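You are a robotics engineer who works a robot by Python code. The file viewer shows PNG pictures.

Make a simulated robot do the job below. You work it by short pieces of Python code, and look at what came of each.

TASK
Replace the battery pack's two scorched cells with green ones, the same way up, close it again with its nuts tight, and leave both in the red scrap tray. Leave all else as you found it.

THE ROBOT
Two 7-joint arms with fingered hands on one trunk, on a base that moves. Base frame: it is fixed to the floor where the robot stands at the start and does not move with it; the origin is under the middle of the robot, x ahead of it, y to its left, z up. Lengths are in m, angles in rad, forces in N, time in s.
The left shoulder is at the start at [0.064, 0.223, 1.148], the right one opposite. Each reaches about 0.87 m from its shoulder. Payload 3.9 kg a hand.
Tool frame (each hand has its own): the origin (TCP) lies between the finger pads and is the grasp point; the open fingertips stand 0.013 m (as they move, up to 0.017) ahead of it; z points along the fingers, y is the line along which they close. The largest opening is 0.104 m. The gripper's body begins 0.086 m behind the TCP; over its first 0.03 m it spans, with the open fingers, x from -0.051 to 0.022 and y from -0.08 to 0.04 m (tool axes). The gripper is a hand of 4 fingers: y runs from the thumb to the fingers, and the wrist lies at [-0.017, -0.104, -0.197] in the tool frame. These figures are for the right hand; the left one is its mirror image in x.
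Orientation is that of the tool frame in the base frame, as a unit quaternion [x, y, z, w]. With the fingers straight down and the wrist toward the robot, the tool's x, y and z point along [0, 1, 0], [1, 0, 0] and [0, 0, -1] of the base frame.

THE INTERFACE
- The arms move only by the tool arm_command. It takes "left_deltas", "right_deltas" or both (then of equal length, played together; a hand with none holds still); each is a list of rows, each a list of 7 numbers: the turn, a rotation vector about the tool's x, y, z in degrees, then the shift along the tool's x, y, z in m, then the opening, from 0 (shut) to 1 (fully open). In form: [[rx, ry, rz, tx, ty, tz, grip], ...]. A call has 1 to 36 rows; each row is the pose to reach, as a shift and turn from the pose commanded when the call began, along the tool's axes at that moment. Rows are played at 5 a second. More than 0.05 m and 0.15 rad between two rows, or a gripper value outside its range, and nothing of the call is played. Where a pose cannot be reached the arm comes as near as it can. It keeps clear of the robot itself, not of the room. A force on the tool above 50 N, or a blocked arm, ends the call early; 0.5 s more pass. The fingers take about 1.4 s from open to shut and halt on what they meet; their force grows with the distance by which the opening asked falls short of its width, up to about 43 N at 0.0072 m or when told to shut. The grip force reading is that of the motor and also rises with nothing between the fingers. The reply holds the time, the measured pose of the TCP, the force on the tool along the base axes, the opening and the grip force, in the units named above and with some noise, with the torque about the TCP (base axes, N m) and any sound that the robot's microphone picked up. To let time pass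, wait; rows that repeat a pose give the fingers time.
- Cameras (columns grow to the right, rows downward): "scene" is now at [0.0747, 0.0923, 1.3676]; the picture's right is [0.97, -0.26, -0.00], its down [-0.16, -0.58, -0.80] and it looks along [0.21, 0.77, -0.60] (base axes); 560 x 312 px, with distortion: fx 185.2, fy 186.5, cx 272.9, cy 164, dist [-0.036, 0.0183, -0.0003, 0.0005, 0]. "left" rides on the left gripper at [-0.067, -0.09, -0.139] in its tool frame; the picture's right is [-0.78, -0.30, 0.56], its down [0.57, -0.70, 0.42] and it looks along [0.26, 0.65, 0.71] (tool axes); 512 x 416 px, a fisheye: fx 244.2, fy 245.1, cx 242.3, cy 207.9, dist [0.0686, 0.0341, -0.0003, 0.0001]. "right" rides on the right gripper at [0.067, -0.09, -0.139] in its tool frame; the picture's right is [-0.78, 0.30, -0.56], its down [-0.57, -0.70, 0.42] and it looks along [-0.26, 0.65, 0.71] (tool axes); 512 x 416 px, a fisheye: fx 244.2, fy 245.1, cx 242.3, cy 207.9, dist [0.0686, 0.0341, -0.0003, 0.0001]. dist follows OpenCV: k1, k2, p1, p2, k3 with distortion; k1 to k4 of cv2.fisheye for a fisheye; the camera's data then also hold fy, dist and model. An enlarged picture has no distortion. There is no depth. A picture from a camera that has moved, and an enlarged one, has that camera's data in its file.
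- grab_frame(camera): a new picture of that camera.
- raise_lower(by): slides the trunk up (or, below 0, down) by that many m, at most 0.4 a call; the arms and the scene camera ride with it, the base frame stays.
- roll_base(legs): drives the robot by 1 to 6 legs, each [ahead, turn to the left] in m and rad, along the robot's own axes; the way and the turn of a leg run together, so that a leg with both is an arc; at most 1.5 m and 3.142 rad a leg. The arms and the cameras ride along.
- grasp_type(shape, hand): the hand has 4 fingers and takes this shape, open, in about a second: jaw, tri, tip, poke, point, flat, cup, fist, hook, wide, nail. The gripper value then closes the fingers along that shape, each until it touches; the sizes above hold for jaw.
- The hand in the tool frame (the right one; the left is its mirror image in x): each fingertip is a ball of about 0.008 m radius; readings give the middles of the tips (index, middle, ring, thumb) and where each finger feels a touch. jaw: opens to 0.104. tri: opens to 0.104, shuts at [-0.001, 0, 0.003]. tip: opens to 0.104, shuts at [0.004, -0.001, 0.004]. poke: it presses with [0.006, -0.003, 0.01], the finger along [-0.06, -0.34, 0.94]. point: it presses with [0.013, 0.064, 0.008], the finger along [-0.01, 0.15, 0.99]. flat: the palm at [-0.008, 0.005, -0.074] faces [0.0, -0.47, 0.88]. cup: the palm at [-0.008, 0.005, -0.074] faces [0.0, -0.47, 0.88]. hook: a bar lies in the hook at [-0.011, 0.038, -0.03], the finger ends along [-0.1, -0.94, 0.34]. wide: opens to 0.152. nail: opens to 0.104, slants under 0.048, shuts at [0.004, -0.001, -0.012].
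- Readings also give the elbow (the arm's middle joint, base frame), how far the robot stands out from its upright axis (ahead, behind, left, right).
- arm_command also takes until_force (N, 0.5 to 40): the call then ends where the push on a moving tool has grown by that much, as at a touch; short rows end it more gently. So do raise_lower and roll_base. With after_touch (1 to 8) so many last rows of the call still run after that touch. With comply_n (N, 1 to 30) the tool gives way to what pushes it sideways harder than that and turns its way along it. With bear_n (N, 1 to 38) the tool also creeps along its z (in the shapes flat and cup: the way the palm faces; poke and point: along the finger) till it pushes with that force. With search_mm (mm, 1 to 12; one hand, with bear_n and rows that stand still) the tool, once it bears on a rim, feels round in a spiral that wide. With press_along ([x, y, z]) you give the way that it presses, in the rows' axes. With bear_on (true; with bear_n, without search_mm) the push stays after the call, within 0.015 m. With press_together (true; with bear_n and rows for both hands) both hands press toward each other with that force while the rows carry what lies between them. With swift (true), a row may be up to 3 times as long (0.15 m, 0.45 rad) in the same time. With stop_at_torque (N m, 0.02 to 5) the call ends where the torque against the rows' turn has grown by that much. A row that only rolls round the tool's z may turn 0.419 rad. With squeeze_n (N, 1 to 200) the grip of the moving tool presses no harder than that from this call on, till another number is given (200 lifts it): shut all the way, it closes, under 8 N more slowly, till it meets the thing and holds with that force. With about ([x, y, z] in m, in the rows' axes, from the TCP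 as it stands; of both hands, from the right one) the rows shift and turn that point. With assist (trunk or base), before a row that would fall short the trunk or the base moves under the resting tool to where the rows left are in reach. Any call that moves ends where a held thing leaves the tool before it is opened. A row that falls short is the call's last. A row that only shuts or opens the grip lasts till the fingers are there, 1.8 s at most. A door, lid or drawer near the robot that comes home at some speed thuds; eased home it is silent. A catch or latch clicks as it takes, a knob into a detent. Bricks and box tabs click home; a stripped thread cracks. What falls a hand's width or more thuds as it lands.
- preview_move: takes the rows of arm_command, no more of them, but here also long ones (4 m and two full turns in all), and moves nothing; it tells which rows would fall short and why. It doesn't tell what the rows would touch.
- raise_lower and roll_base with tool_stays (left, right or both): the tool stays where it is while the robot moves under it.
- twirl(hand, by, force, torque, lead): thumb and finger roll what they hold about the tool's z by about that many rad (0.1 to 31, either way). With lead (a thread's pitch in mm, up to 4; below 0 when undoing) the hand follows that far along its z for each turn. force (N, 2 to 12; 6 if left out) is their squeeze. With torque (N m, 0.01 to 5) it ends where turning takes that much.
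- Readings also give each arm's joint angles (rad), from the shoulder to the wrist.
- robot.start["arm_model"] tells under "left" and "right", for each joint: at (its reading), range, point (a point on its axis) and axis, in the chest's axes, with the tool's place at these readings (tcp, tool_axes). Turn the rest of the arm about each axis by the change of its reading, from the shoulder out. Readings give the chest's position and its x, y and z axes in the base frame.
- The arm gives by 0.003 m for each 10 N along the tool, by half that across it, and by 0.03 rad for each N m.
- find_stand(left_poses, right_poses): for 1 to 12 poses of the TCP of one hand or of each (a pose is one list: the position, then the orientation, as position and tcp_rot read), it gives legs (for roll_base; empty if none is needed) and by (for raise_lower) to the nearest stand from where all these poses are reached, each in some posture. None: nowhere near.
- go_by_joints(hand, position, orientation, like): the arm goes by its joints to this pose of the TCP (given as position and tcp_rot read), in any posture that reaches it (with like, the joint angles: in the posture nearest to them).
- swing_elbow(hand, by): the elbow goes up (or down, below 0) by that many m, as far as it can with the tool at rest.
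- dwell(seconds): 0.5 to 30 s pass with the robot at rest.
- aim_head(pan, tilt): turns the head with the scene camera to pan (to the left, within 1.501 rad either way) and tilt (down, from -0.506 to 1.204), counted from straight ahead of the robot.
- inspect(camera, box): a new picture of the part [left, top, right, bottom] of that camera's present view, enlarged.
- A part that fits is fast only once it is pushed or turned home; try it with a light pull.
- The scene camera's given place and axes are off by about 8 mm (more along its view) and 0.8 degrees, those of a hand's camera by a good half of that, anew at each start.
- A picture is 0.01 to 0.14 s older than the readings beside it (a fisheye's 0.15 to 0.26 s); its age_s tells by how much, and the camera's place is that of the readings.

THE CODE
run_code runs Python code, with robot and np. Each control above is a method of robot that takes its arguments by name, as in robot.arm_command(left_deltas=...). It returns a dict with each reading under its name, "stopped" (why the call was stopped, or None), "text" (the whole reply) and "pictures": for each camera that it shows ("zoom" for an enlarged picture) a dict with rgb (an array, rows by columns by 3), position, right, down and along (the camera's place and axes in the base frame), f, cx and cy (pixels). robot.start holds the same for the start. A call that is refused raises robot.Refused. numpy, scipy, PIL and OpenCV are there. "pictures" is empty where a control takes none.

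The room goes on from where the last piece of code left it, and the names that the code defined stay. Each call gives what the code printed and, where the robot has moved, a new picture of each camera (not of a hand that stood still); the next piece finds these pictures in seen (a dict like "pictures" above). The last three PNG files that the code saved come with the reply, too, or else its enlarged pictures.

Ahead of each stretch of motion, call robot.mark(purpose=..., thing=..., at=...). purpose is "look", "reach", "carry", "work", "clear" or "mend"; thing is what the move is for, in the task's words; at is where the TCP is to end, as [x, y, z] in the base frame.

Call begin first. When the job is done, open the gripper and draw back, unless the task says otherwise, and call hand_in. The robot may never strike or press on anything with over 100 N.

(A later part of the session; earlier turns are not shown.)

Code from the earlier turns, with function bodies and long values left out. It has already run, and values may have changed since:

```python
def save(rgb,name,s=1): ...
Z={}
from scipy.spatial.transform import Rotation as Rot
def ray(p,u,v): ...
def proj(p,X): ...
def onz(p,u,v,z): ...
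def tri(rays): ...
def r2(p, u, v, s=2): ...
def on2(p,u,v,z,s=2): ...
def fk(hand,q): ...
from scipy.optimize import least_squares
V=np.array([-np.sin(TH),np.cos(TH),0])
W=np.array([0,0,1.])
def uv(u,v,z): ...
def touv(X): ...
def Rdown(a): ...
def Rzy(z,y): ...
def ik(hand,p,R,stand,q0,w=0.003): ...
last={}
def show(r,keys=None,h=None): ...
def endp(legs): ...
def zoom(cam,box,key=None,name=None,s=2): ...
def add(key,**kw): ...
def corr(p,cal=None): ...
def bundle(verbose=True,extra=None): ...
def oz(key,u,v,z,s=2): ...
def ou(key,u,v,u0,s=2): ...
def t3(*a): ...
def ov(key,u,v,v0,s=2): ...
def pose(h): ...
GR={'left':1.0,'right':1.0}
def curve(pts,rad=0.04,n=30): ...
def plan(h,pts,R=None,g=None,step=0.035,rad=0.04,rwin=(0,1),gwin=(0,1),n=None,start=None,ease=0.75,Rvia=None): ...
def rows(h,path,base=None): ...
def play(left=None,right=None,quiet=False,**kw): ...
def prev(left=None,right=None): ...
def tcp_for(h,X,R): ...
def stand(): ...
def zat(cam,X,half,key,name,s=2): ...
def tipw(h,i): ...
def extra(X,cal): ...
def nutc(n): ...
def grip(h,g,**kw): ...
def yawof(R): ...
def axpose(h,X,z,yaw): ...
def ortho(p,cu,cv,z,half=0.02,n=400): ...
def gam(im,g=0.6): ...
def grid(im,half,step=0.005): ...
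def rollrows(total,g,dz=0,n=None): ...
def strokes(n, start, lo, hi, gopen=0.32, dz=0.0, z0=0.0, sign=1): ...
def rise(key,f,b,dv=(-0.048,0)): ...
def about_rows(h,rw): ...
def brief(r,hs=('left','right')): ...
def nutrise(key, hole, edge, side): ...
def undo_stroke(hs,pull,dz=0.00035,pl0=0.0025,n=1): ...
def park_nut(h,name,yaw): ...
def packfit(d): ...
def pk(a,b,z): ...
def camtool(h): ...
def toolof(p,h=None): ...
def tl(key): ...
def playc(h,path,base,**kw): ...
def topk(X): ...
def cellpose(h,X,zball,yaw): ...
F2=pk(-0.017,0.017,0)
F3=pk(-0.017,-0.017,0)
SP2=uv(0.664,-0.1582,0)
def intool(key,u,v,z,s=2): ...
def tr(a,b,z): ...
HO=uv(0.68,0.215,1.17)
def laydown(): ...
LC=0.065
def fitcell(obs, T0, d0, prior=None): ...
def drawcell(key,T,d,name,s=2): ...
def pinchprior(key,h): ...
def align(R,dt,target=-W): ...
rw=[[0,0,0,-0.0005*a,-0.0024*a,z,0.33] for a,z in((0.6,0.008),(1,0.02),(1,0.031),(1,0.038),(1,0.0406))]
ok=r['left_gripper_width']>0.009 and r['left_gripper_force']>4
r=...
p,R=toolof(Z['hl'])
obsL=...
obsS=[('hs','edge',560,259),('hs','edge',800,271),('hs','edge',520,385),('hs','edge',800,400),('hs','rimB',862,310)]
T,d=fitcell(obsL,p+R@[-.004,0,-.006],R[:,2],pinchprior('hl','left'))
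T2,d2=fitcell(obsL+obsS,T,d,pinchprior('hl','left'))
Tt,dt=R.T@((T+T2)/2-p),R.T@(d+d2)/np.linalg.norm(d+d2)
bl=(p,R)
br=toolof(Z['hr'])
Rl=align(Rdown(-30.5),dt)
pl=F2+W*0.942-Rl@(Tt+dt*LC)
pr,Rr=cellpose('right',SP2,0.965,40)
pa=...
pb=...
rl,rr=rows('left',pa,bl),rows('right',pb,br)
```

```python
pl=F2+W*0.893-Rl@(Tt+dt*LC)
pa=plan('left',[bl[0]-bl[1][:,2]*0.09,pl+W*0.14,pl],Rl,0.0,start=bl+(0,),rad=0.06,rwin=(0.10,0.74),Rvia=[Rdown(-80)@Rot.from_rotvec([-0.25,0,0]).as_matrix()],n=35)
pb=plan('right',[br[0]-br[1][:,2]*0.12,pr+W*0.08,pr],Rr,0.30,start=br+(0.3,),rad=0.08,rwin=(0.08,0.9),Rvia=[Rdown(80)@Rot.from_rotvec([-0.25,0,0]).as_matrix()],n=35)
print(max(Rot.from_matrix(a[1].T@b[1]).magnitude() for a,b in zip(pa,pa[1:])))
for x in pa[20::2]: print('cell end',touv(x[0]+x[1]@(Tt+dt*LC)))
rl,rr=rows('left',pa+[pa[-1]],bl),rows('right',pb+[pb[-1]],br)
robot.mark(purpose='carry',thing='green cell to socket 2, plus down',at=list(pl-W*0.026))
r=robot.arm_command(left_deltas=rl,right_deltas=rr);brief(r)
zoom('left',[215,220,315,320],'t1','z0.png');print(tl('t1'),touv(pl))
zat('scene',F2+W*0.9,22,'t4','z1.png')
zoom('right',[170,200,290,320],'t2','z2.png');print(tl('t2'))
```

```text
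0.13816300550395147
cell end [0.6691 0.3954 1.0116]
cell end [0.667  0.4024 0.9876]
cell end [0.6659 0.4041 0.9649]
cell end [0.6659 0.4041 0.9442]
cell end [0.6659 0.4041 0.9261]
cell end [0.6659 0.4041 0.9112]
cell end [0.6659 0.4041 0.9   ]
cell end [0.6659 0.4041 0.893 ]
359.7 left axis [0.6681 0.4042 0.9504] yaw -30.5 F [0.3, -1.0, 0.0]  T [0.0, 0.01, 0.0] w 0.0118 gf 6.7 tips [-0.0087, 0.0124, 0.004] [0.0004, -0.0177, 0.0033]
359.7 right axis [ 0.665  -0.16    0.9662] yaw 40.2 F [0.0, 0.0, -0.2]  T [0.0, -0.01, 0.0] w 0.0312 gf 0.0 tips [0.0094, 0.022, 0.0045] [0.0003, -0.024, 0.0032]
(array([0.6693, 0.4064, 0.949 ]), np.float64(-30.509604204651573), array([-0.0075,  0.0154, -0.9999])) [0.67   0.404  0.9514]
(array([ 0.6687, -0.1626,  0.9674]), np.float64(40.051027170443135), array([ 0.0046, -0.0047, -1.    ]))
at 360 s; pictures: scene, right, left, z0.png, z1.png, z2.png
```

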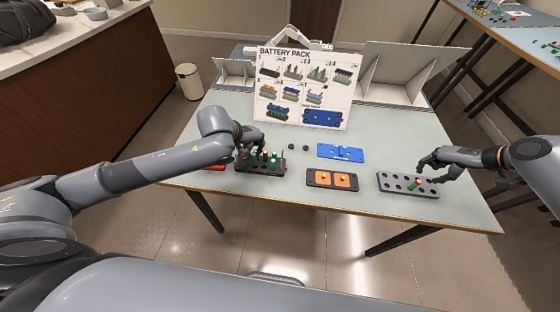

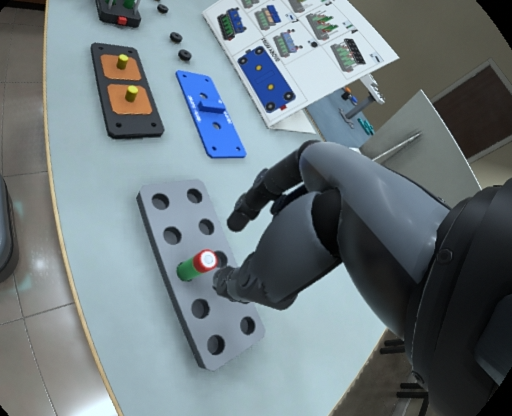

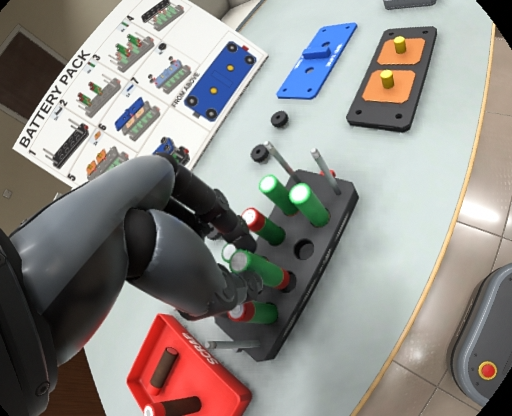

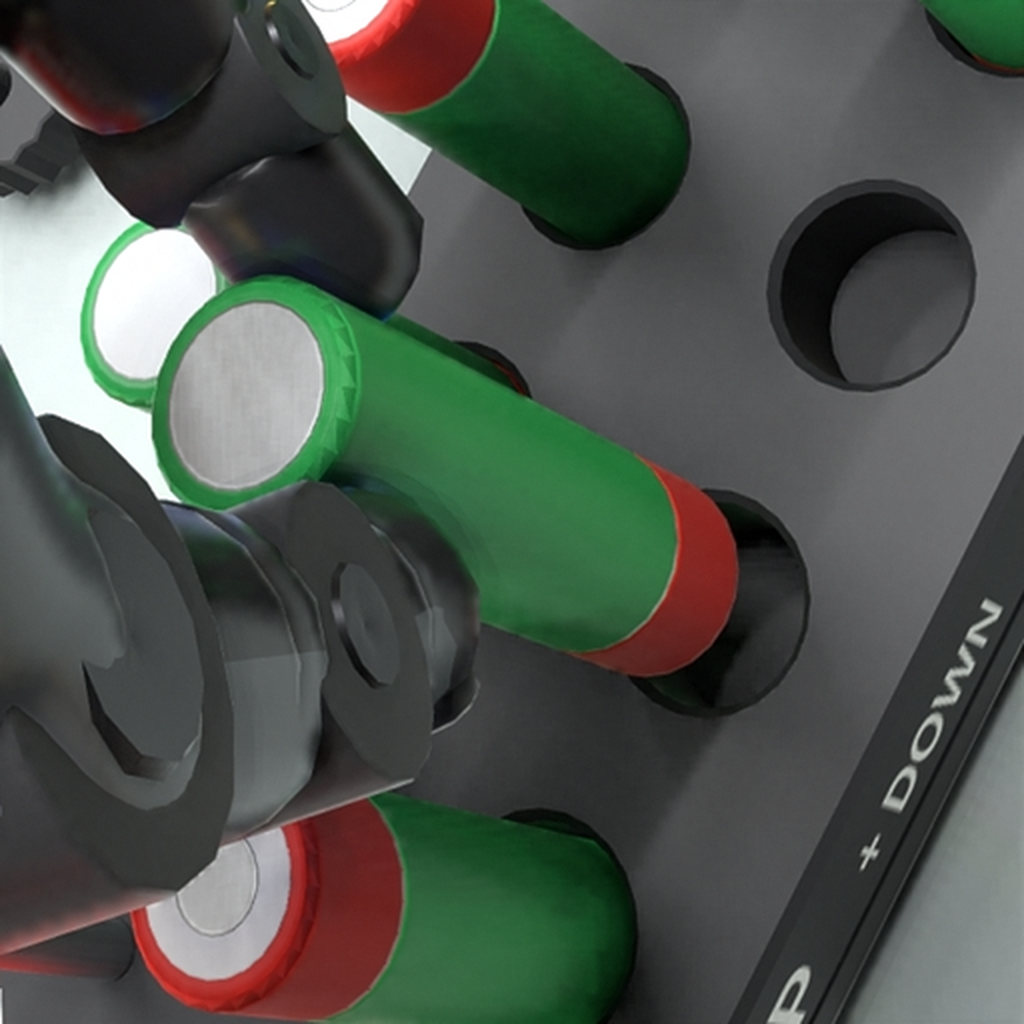

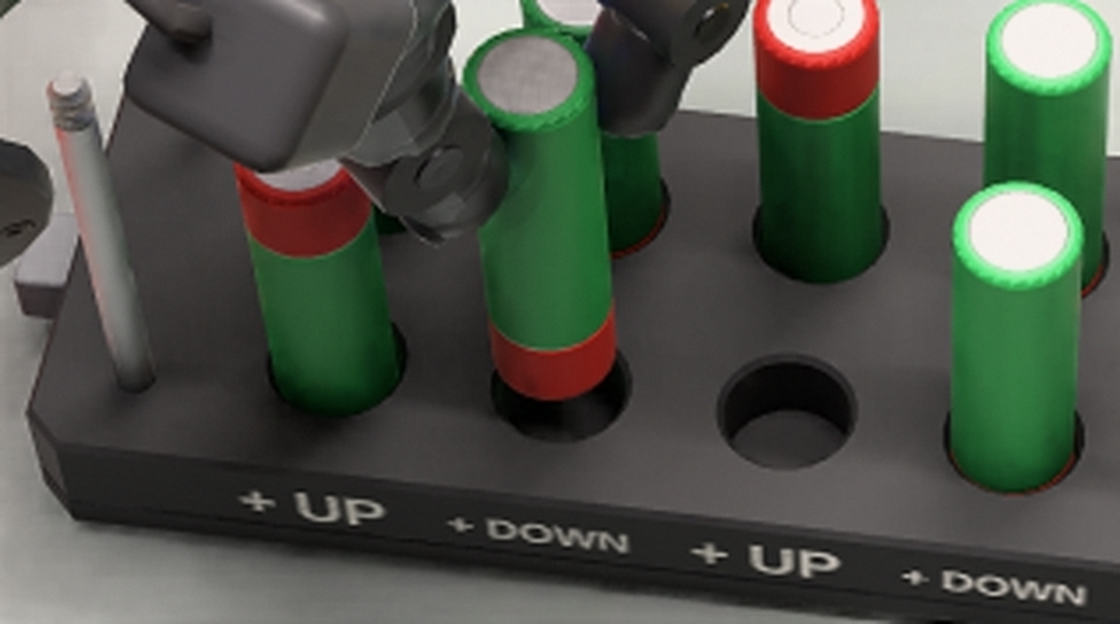

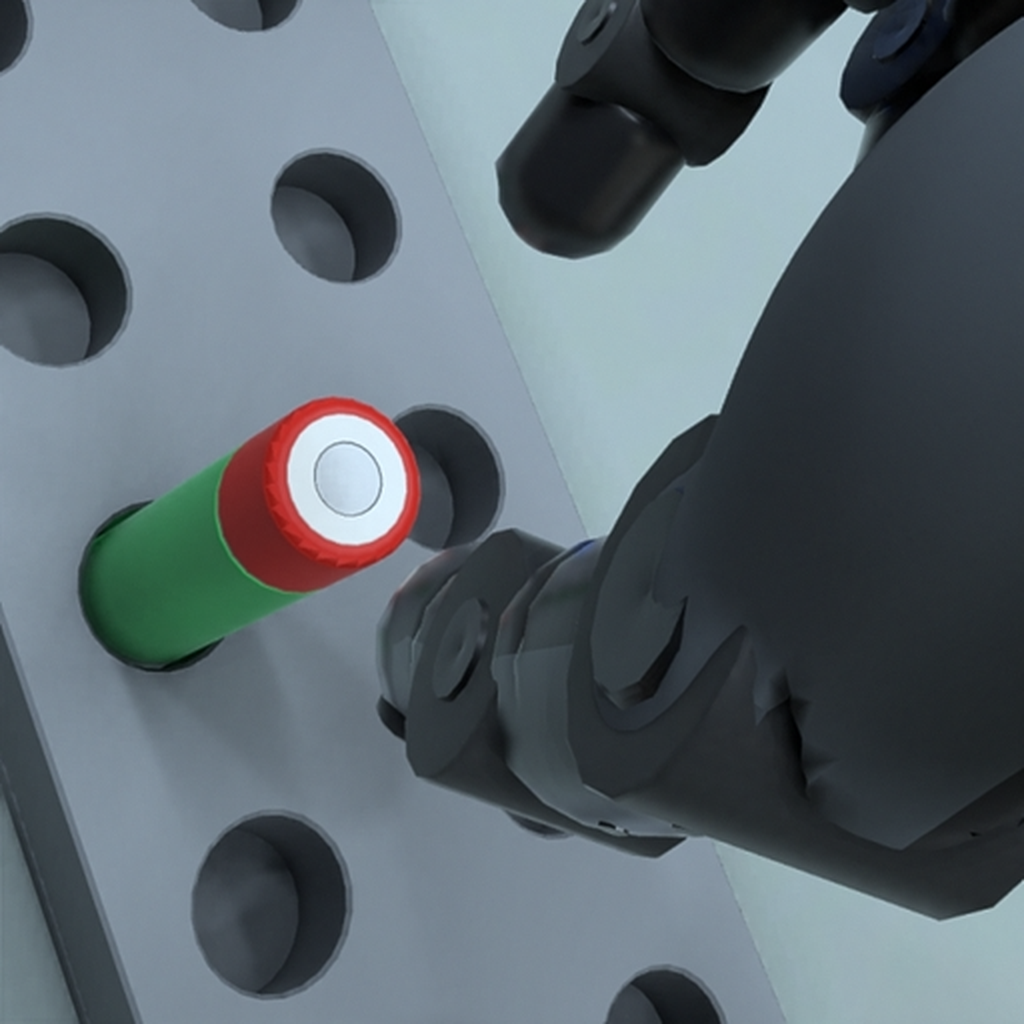

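```python
import inspect as _i
zat('left',F2+W*0.90,70,'t1','a.png')
zat('scene',F2+W*0.91,26,'t4','b.png')
print(tl('t1'))
```

```text
(array([0.6693, 0.4064, 0.949 ]), np.float64(-30.509604204651573), array([-0.0075,  0.0154, -0.9999]))
at 360 s; pictures: a.png, b.png
```

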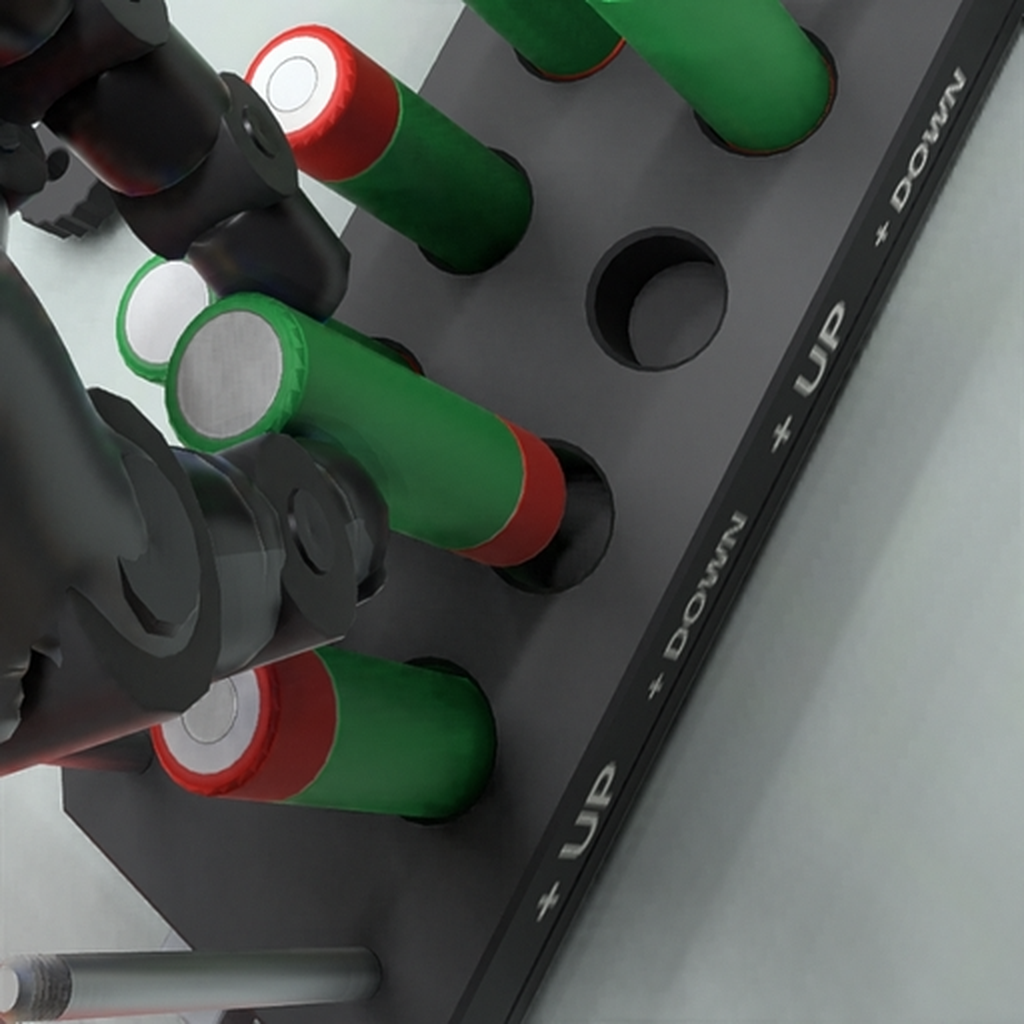

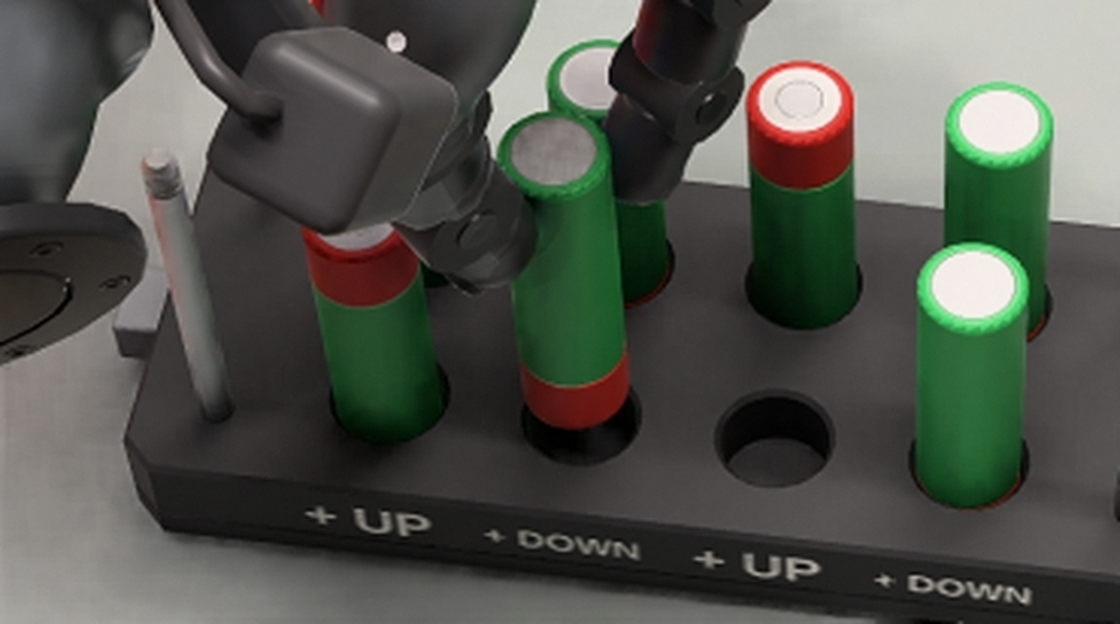

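```python
def circfit(key,pts,z,r=None):
    P=np.array([oz(key,u,v,z)[:2] for u,v in pts])
    f=lambda x:np.linalg.norm(P-x[:2],axis=1)-(r or x[2])
    s=least_squares(f,np.r_[P.mean(0),0.01],x_scale=1e-3);return s.x,np.abs(s.fun).max()*1000
np.set_printoptions(precision=4,suppress=True)
print('F3 L',circfit('t1',[(586,305),(660,227),(728,290),(650,370),(610,248),(706,350)],0.878))
print('F2 L',circfit('t1',[(613,515),(555,439),(545,593),(596,462),(590,575),(505,579)],0.878))
print('F3 S',circfit('t4',[(714,437),(835,440),(772,389),(777,488)],0.878))
print('F2 S',circfit('t4',[(521,420),(641,412),(582,465),(625,450),(540,452)],0.878))
p,R=toolof(Z['t1'])
T0=p+R@Tt;d0=R@dt
print('pred top',touv(T0),'bot',touv(T0+d0*LC))
obs=[('t1','top',230,373),('t1','rimB',565,500),('t1','rimB',522,564),('t1','rimB',550,448),('t1','edge',420,376),('t1','edge',440,546),('t1','edge',330,323),
('t4','top',554,151),('t4','rimB',578,430),('t4','edge',629,370),('t4','edge',520,360),('t4','edge',616,240),('t4','edge',513,300)]
T,d=fitcell(obs,T0,d0);print(touv(T),touv(d),touv(T+d*LC))
T,d=fitcell(obs[:7],T0,d0,pinchprior('t1','left'));print(touv(T),touv(d),touv(T+d*LC))
```

```text
F3 L (array([0.667 , 0.3729, 0.0105]), np.float64(0.18256603308759894))
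F2 L (array([0.6661, 0.4069, 0.0104]), np.float64(0.16941811784969632))
F3 S (array([0.6694, 0.3708, 0.0105]), np.float64(0.022210433949051978))
F2 S (array([0.6686, 0.4049, 0.0105]), np.float64(0.20326493591296332))
pred top [0.6652 0.4065 0.9556] bot [0.665  0.4068 0.8906]
fit rms mm 0.5620207531835802
[0.6745 0.407  0.9441] [-0.0426  0.002  -0.9991] [0.6717 0.4071 0.8792]
fit rms mm 0.20438582073144096
[0.6649 0.4061 0.9558] [ 0.012   0.0101 -0.9999] [0.6656 0.4067 0.8908]
at 360 s; pictures: none, as the robot has not moved
```

```python
print(oz('t4',554,151,0.9558), oz('t4',578,430,0.8908))
p,R=toolof(Z['t1'])
sh=uv(0.0006,-0.0003,0)
robot.mark(purpose='carry',thing='green cell',at=list(p+sh-W*0.023))
path=[(p+sh*min(1,i/2)-W*0.004*i,R,0.0) for i in range(1,8)]
r=playc('left',path,(p,R),until_force=2.5)
print(r['text'])
zat('left',F2+W*0.90,70,'t1','a.png');print(tl('t1'))
zat('scene',F2+W*0.91,26,'t4','b.png')
```

```text
[0.6655 0.4039 0.9558] [0.6569 0.4023 0.8908]
361.7 left axis [0.6672 0.4016 0.9281] yaw -30.5 F [0.2, -0.4, -0.6]  T [0.0, 0.0, -0.03] w 0.0119 gf 7.1 tips [-0.0077, 0.0108, 0.0041] [0.0004, -0.0177, 0.0033]
STOPPED stopped in row 7 (left hand): the force on the tool changed by as much as was asked; the commanded pose now lies on the row's line, as far along as the tool got
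time_s: 361.7
left_position: [0.5906, 0.5123, 0.9281]
left_tcp_rot: [0.822, 0.569, 0.001, -0.009]
left_ft_force: [0.2, -0.4, -0.6]
left_wrist_torque: [0.0, 0.0, -0.03]
left_gripper_width: 0.0119
left_gripper_force: 7.1
left_shape: tip
left_fingertips: [[-0.0077, 0.0108, 0.0041], [0.0111, -0.0023, -0.0579], [0.0299, -0.0036, -0.0645], [0.0004, -0.0177, 0.0033]]
left_touch: [[-0.0053, 0.0052, 0.0044], -, -, [-0.0008, -0.01, 0.0021]]
left_joint angles: [0.428, 1.025, -0.813, 2.192, 0.639, -1.051, 0.604]
left_elbow: [0.2239, 0.7696, 1.1166]
right_position: [0.6852, -0.0462, 0.9665]
right_tcp_rot: [0.342, 0.94, -0.001, 0.002]
right_ft_force: [-0.9, 0.0, 0.3]
right_wrist_torque: [0.03, -0.01, 0.01]
right_gripper_width: 0.0312
right_gripper_force: 0.1
right_shape: tip
right_fingertips: [[0.0094, 0.022, 0.0045], [-0.0109, -0.0032, -0.0468], [-0.0298, -0.0069, -0.0538], [0.0003, -0.024, 0.0032]]
right_joint angles: [-0.087, 1.161, 0.141, 1.847, 1.513, -1.162, -0.562]
right_elbow: [0.2795, -0.174, 1.1407]
left joints allow a turn about the tool's z of: [3.665, -1.396]
trunk travel left (down, up): [-0.709, 0.231]
robot x, y, heading: [0.1097, 0.2965, 0.179]
stands out: [0.567, 0.236, 0.523, 0.561]
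chest position: [0.1111, 0.2942, 1.2564]
chest axes: [[0.9838, 0.179, 0.0], [-0.179, 0.9838, 0.0], [0.0, 0.0, 1.0]]
head pan, tilt: [0.15, 0.951]
stopped in row 7 (left hand): the force on the tool changed by as much as was asked; the commanded pose now lies on the row's line, as far along as the tool got
(array([0.6705, 0.4033, 0.9285]), np.float64(-30.57159502648597), array([-0.008 ,  0.0161, -0.9998]))
at 362 s; pictures: scene, left, a.png, b.png
```

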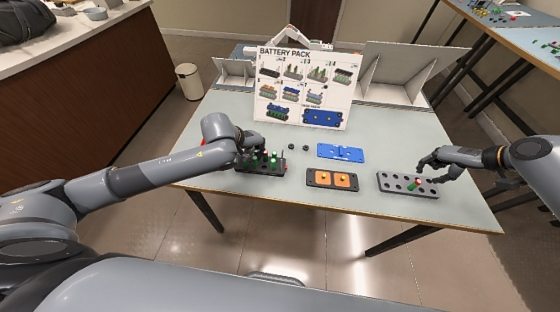

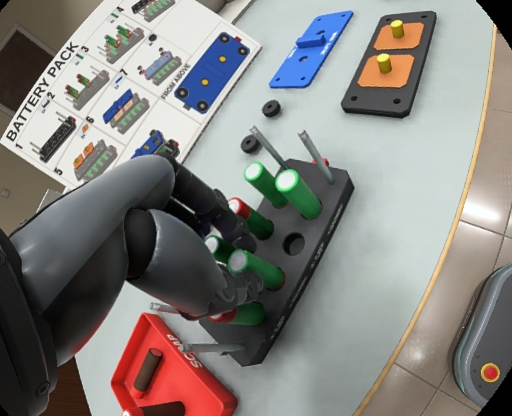

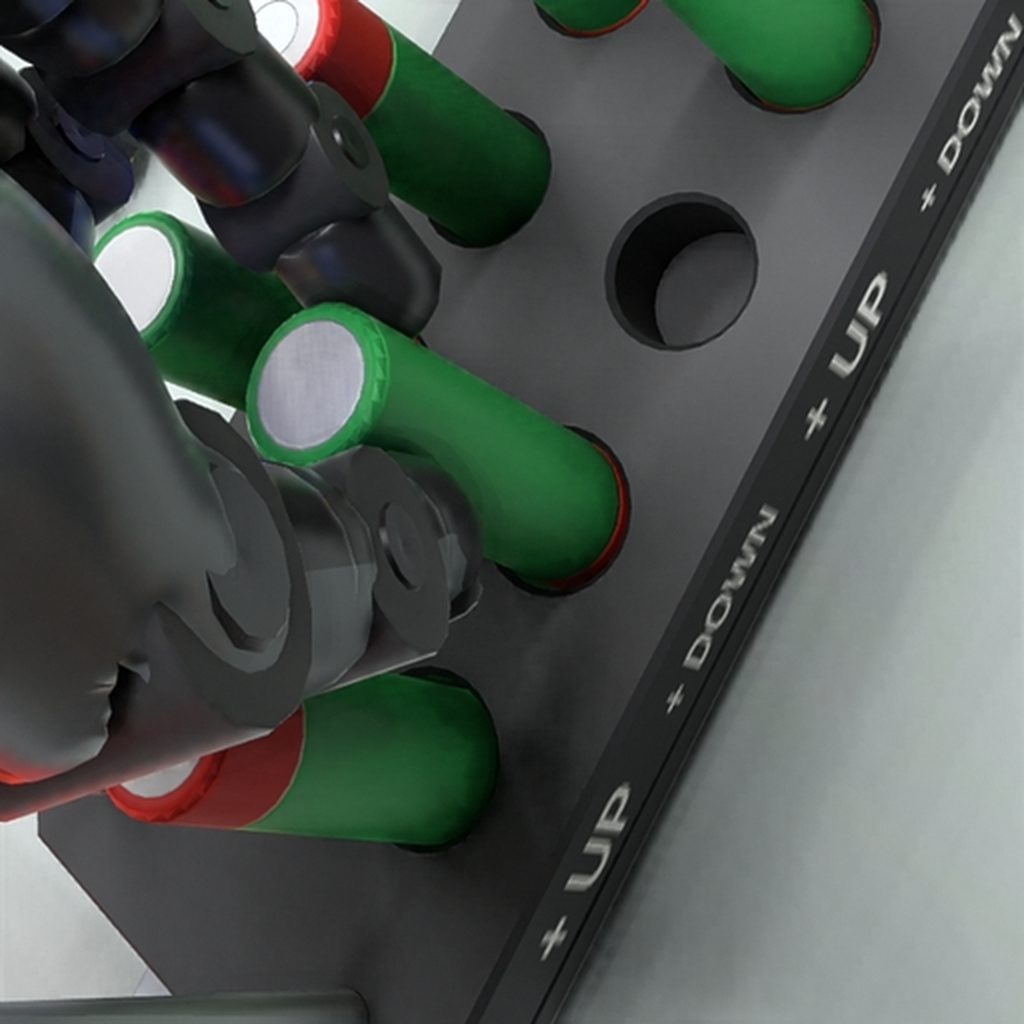

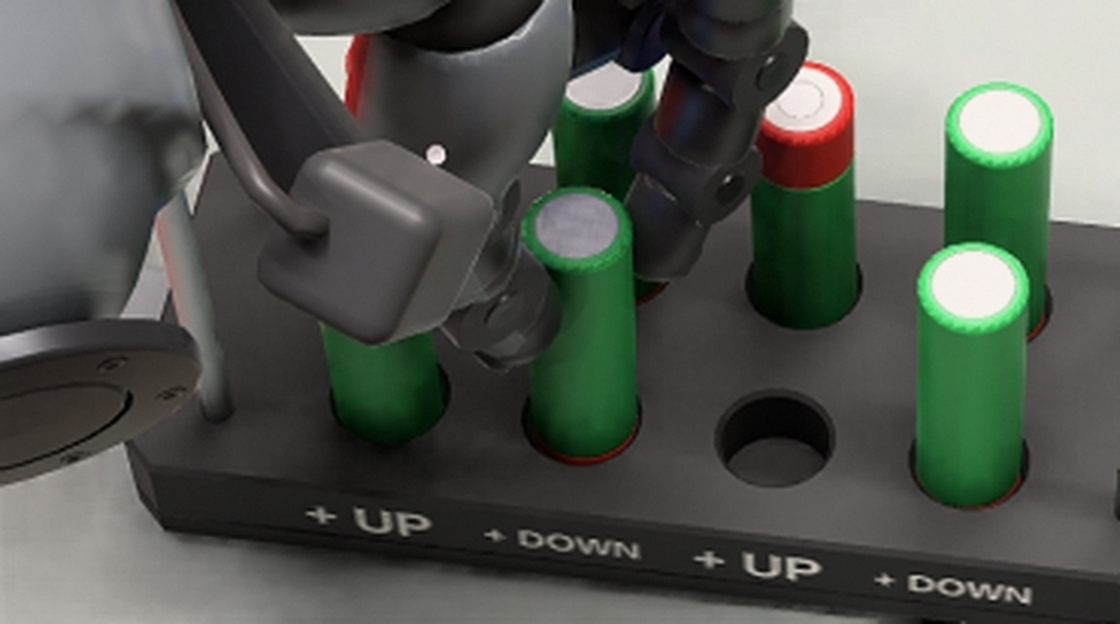

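```python
pw=uv(0.67,0.60,1.02)
robot.mark(purpose='clear',thing='green cell',at=list(pw))
GR['left']=0.29
r=robot.arm_command(left_deltas=[[0,0,0,0,0,0,0.29]]);brief(r,['left'])
p0,R0=pose('left')
pa=plan('left',[p0+W*0.075,pw],Rdown(-55),0.29,rwin=(0.3,1),rad=0.03,step=0.035)
r=play(left=pa,quiet=True);brief(r)
zat('right',SP2+W*0.92,60,'t2','a.png');print(tl('t2'))
zat('scene',F2+W*0.91,26,'t4','b.png')
zat('scene',SP2+W*0.92,26,'t3','c.png')
```

```text
363.3 left axis [0.6673 0.4017 0.928 ] yaw -30.5 F [-0.2, 0.4, 0.0] [-0.22, 0.18, 0.29] T [0.0, 0.02, 0.02] w 0.0291 gf 0.1 tips [-0.0085, 0.0224, 0.0034] [-0.0002, -0.0249, 0.0027]
left uvz [0.6721 0.6013 1.021 ] err mm [2.1381 1.3345 1.    ] rot err deg [-0.4473 -0.0998  0.1734] stopped None
366.0 left axis [0.6691 0.6004 1.021 ] yaw -54.8 F [-0.4, 0.4, 0.7]  T [0.03, 0.04, 0.01] w 0.0292 gf 0.1 tips [-0.0085, 0.0224, 0.0034] [-0.0002, -0.0249, 0.0027]
366.0 right axis [ 0.6651 -0.1601  0.9665] yaw 40.2 F [0.1, 0.2, -0.6]  T [0.0, 0.0, 0.0] w 0.0312 gf 0.0 tips [0.0094, 0.022, 0.0045] [0.0003, -0.024, 0.0032]
(array([ 0.6688, -0.1625,  0.9677]), np.float64(40.03314492543509), array([ 0.0051, -0.0047, -1.    ]))
at 366 s; pictures: scene, left, a.png, b.png, c.png
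```

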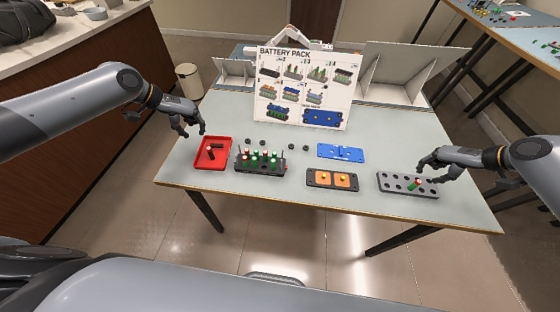

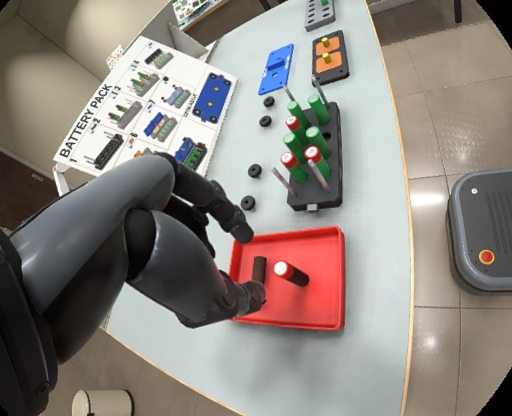

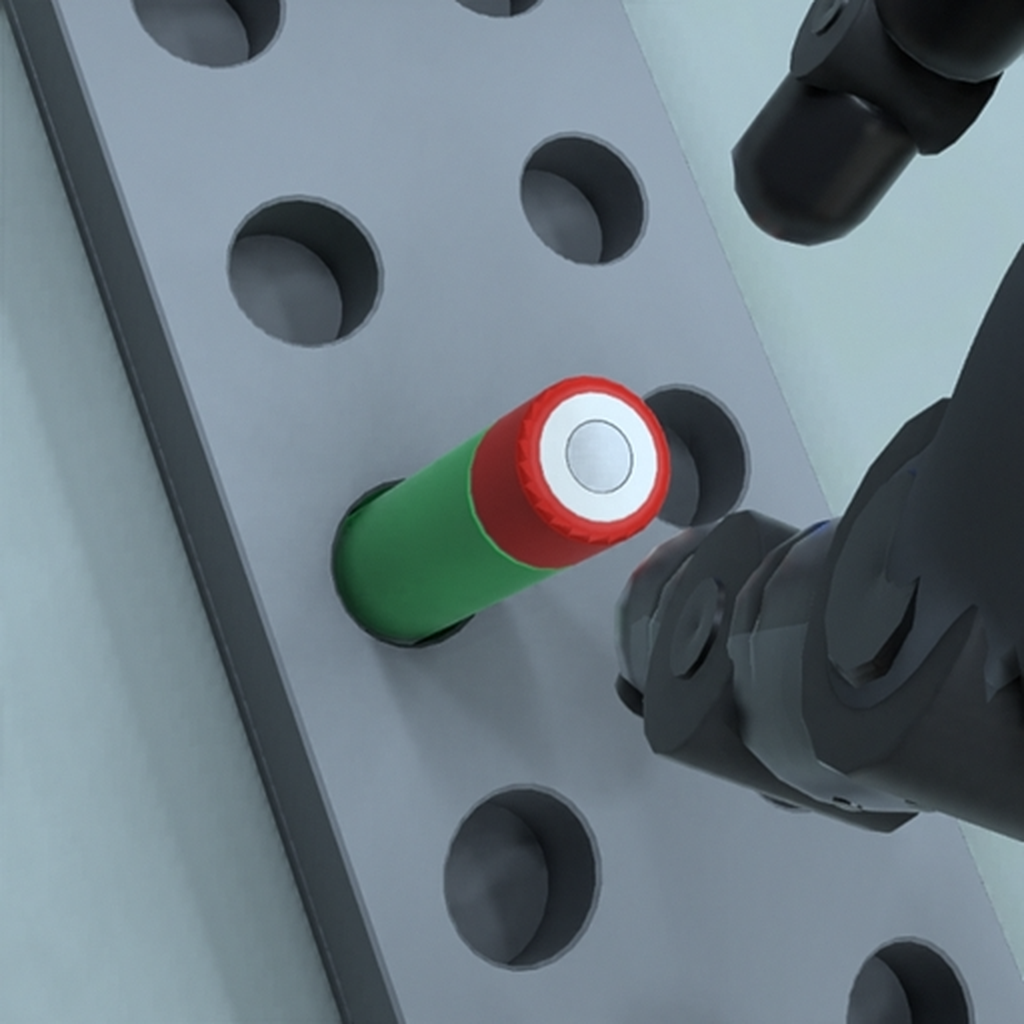

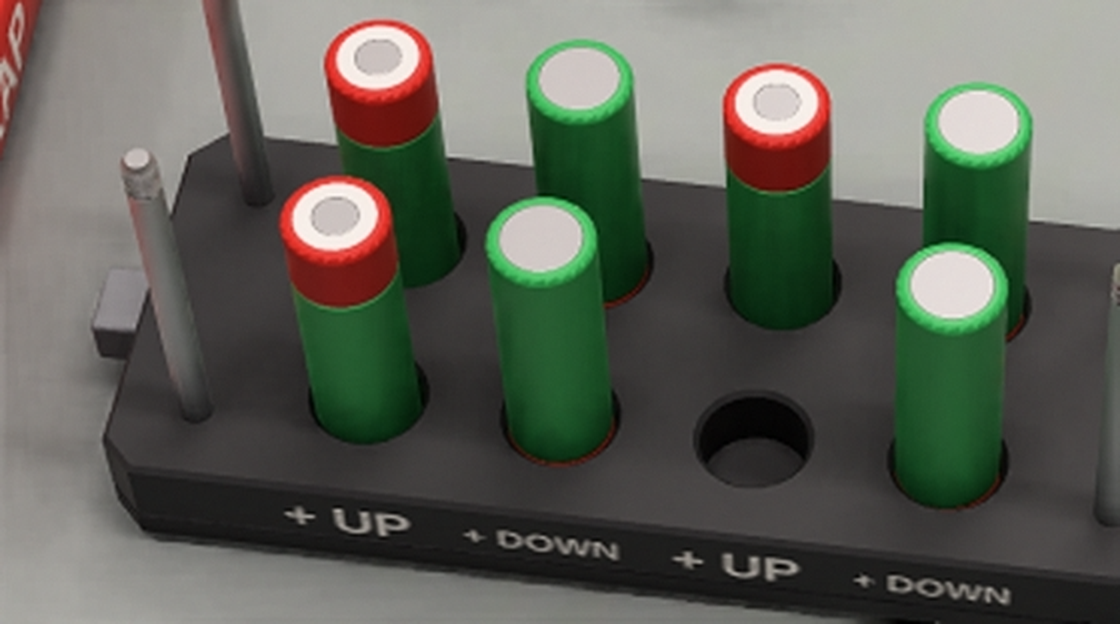

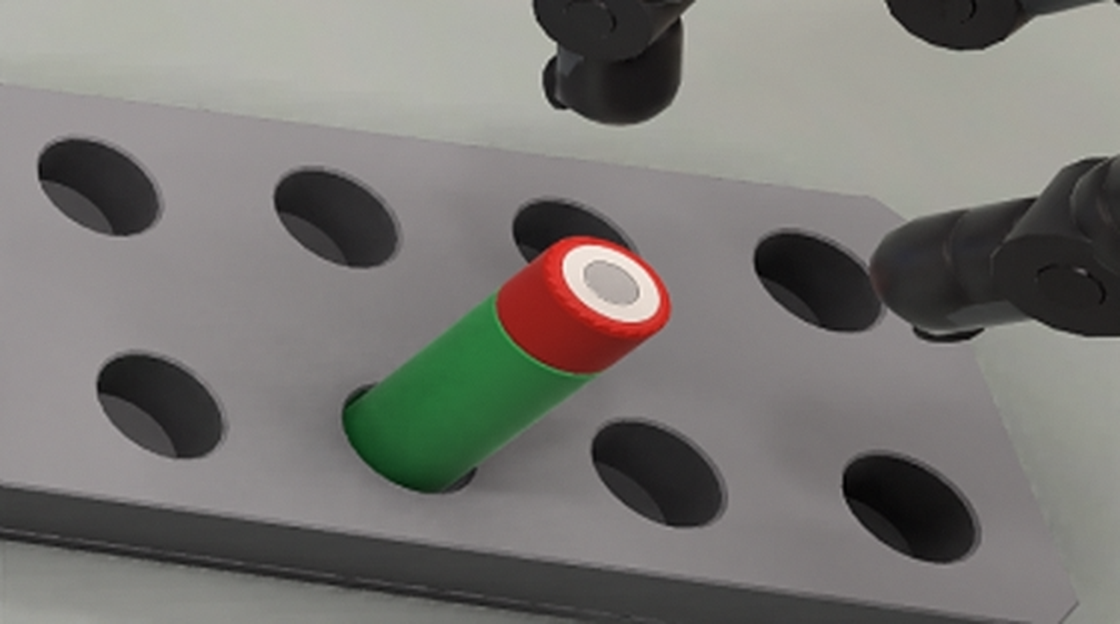

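```python
X=oz('t2',599,456,0.9295);print(X,t3(('t2',599,456),('t3',612,283)))
Xw=uv(*X)
base=toolof(Z['t2'])
pt,Rt=cellpose('right',Xw,0.9195,40)
robot.mark(purpose='reach',thing='green cell',at=list(pt))
pa=plan('right',[pt+W*0.02,pt],Rt,0.30,step=0.014,rad=0.01,start=(base[0],base[1],0.30))
r=playc('right',pa,base)
zat('right',SP2+W*0.92,60,'t2','a.png');print(tl('t2'))
print(intool('t2',*((proj(corr(Z['t2']),Xw)+.5)*2-.5),0.9295),(proj(corr(Z['t2']),Xw)+.5)*2-.5)
```

```text
[ 0.6654 -0.1587  0.9295] (array([ 0.6649, -0.1588,  0.9294]), array([0.4721, 0.4721]))
367.2 right axis [ 0.6643 -0.159   0.9224] yaw 40.2 F [-0.5, 0.2, -0.1]  T [-0.01, 0.01, 0.01] w 0.0312 gf 0.1 tips [0.0094, 0.022, 0.0045] [0.0003, -0.024, 0.0032]
(array([ 0.6671, -0.1618,  0.9234]), np.float64(39.98732491445668), array([ 0.0023, -0.004 , -1.    ]))
[ 0.0034  0.0006 -0.0061] [595.3081 457.4903]
at 367 s; pictures: scene, right, a.png
```

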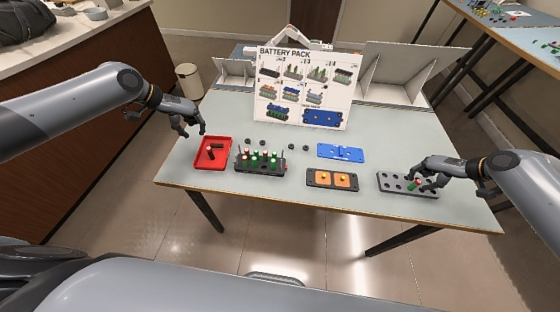

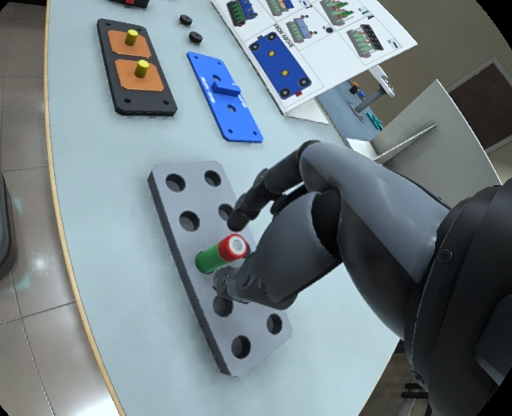

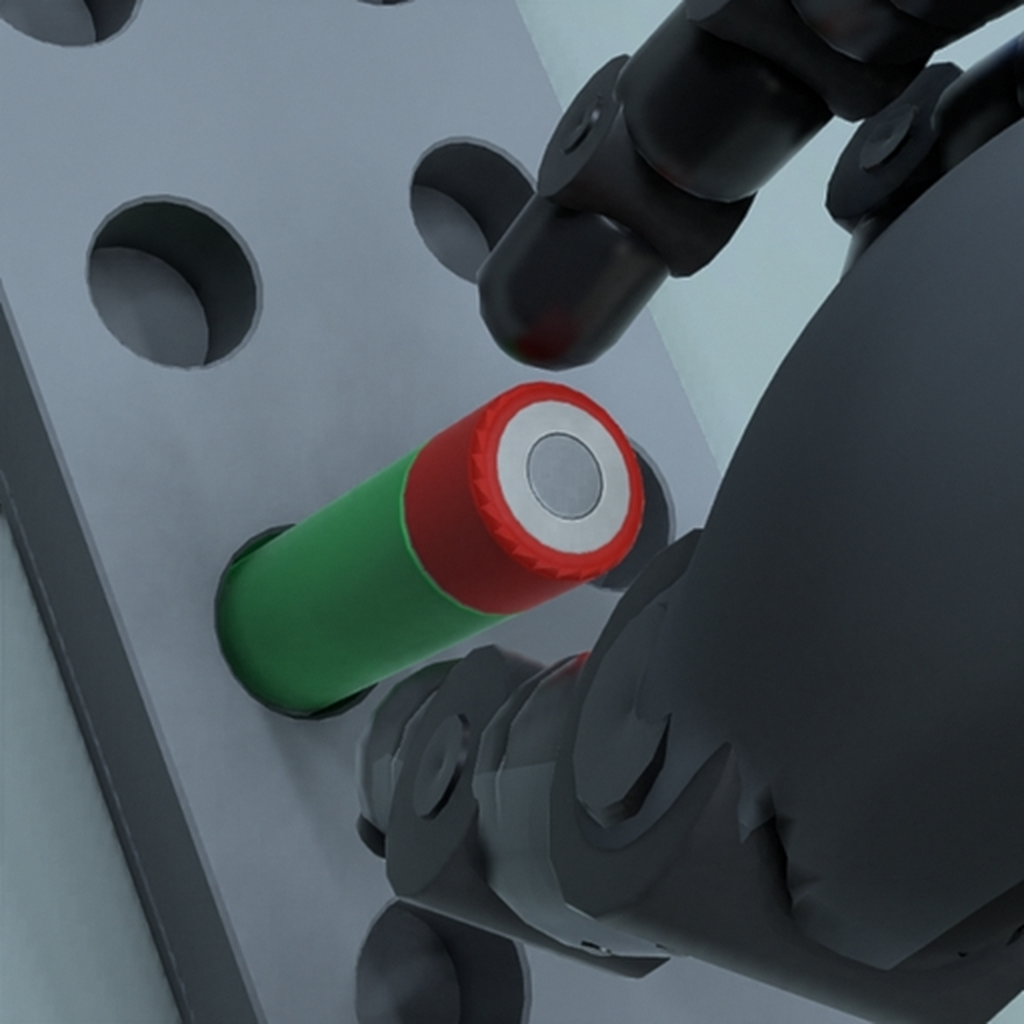

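```python
print(intool('t2',564,475,0.9295), intool('t2',564,475,0.9285),intool('t2',564,475,0.9305))
# distance from apparent size of the white disc
print(circfit('t2',[(497,455),(630,490),(548,399),(580,553),(520,520),(605,425)],0.9295))
```

```text
[ 0.0055 -0.0028 -0.0061] [ 0.0051 -0.0021 -0.0051] [ 0.006  -0.0034 -0.0071]
(array([ 0.6616, -0.1592,  0.0068]), np.float64(0.09406389921412603))
at 367 s; pictures: none, as the robot has not moved
```

```python
GR['right']=0
r=robot.arm_command(right_deltas=[[0,0,0,0.001,-0.0013,0,0.27],[0,0,0,0.001,-0.0013,0,0]],squeeze_n=6);brief(r,['right']);print(r['right_touch'])
zat('right',SP2+W*0.92,60,'t2','a.png');print(tl('t2'))
```

```text
368.9 right axis [ 0.6642 -0.1591  0.9233] yaw 40.2 F [-0.5, 0.1, 0.2]  T [0.07, 0.01, 0.0] w 0.0168 gf 6.2 tips [0.008, 0.0139, 0.0038] [-0.0013, -0.0146, 0.0028]
[[0.0061, 0.0093, 0.0041], None, None, [0.0009, -0.0085, 0.0031]]
(array([ 0.6655, -0.1616,  0.9222]), np.float64(40.05265251410574), array([ 0.0032, -0.0044, -1.    ]))
at 369 s; pictures: scene, right, a.png
```

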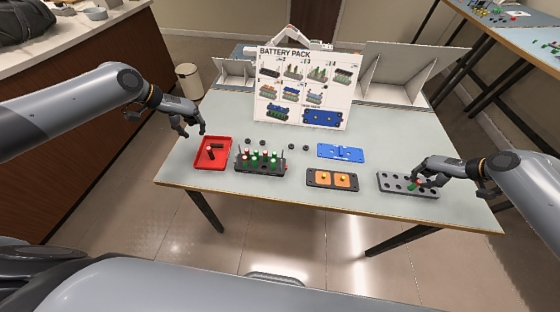

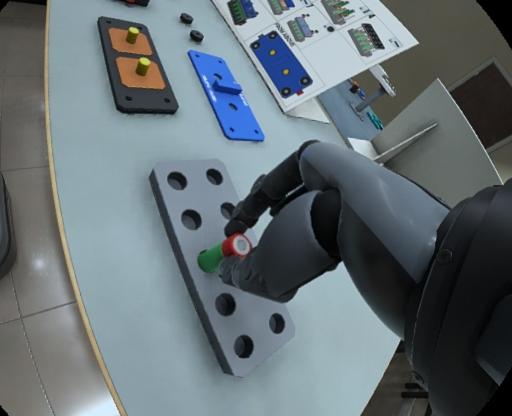

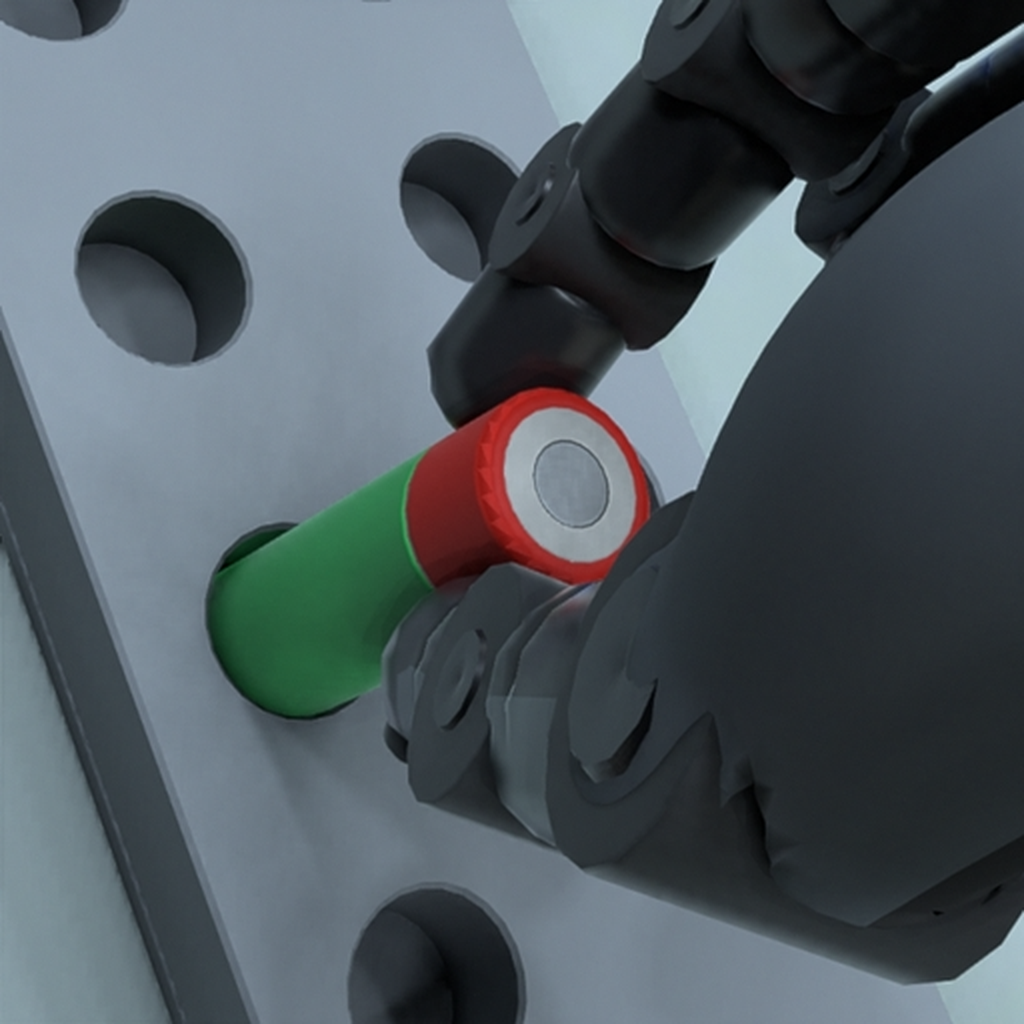

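```python
pt,Rt=cellpose('right',F3,0.9485,33.5)
robot.mark(purpose='carry',thing='green cell',at=list(pt))
r=robot.arm_command(right_deltas=[[0,0,0,0,0,-z,0] for z in(0.003,0.007,0.012,0.018)],until_force=4);brief(r,['right'])
if not r['stopped']:
    p0,R0=pose('right')
    pa=plan('right',[np.r_[p0[:2],0.99],np.r_[(p0[:2]*0.35+pt[:2]*0.65),1.04],np.r_[pt[:2],1.04],pt+W*0.03,pt+W*0.005],Rt,0.0,rwin=(0.1,0.7),step=0.035,rad=0.03)
    print(len(pa), [np.round(touv(a[0]),3) for a in pa])
    r=play(right=pa,quiet=True);brief(r,['right'])
    zat('right',F3+W*0.90,70,'t2','a.png');print(tl('t2'))
    zat('scene',F3+W*0.91,26,'t4','b.png')
```

```text
370.2 right axis [ 0.6632 -0.1576  0.9424] yaw 40.0 F [-0.3, 0.3, -0.5]  T [-0.06, 0.0, 0.0] w 0.0168 gf 6.1 tips [0.008, 0.0139, 0.0038] [-0.0013, -0.0146, 0.0028]
26 [array([ 0.665, -0.16 ,  0.951]), array([ 0.665, -0.16 ,  0.963]), array([ 0.666, -0.157,  0.978]), array([ 0.666, -0.143,  0.991]), array([ 0.666, -0.121,  0.996]), array([ 0.666, -0.097,  0.999]), array([ 0.666, -0.07 ,  1.003]), array([ 0.666, -0.042,  1.007]), array([ 0.667, -0.012,  1.012]), array([0.667, 0.02 , 1.016]), array([0.667, 0.053, 1.021]), array([0.667, 0.086, 1.026]), array([0.668, 0.119, 1.031]), array([0.668, 0.153, 1.036]), array([0.668, 0.186, 1.039]), array([0.669, 0.219, 1.04 ]), array([0.669, 0.251, 1.04 ]), array([0.669, 0.281, 1.04 ]), array([0.669, 0.31 , 1.04 ]), array([0.669, 0.337, 1.04 ]), array([0.67 , 0.36 , 1.033]), array([0.67 , 0.367, 1.012]), array([0.67 , 0.367, 0.993]), array([0.67 , 0.367, 0.977]), array([0.67 , 0.367, 0.965]), array([0.67 , 0.367, 0.957])]
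right uvz [0.6686 0.3669 0.9582] err mm [-1.182  -0.3647  1.2   ] rot err deg [ 0.5089 -0.059   0.1276] stopped None
375.8 right axis [0.6666 0.3698 0.9582] yaw 33.6 F [-0.2, -0.1, -0.2]  T [0.0, -0.03, 0.01] w 0.0121 gf 2.6 tips [0.008, 0.0139, 0.0038] [-0.0003, -0.0166, 0.003]
(array([0.6695, 0.3668, 0.9577]), np.float64(33.67901560478724), array([-0.0008,  0.0096, -1.    ]))
at 376 s; pictures: scene, right, a.png, b.png
```

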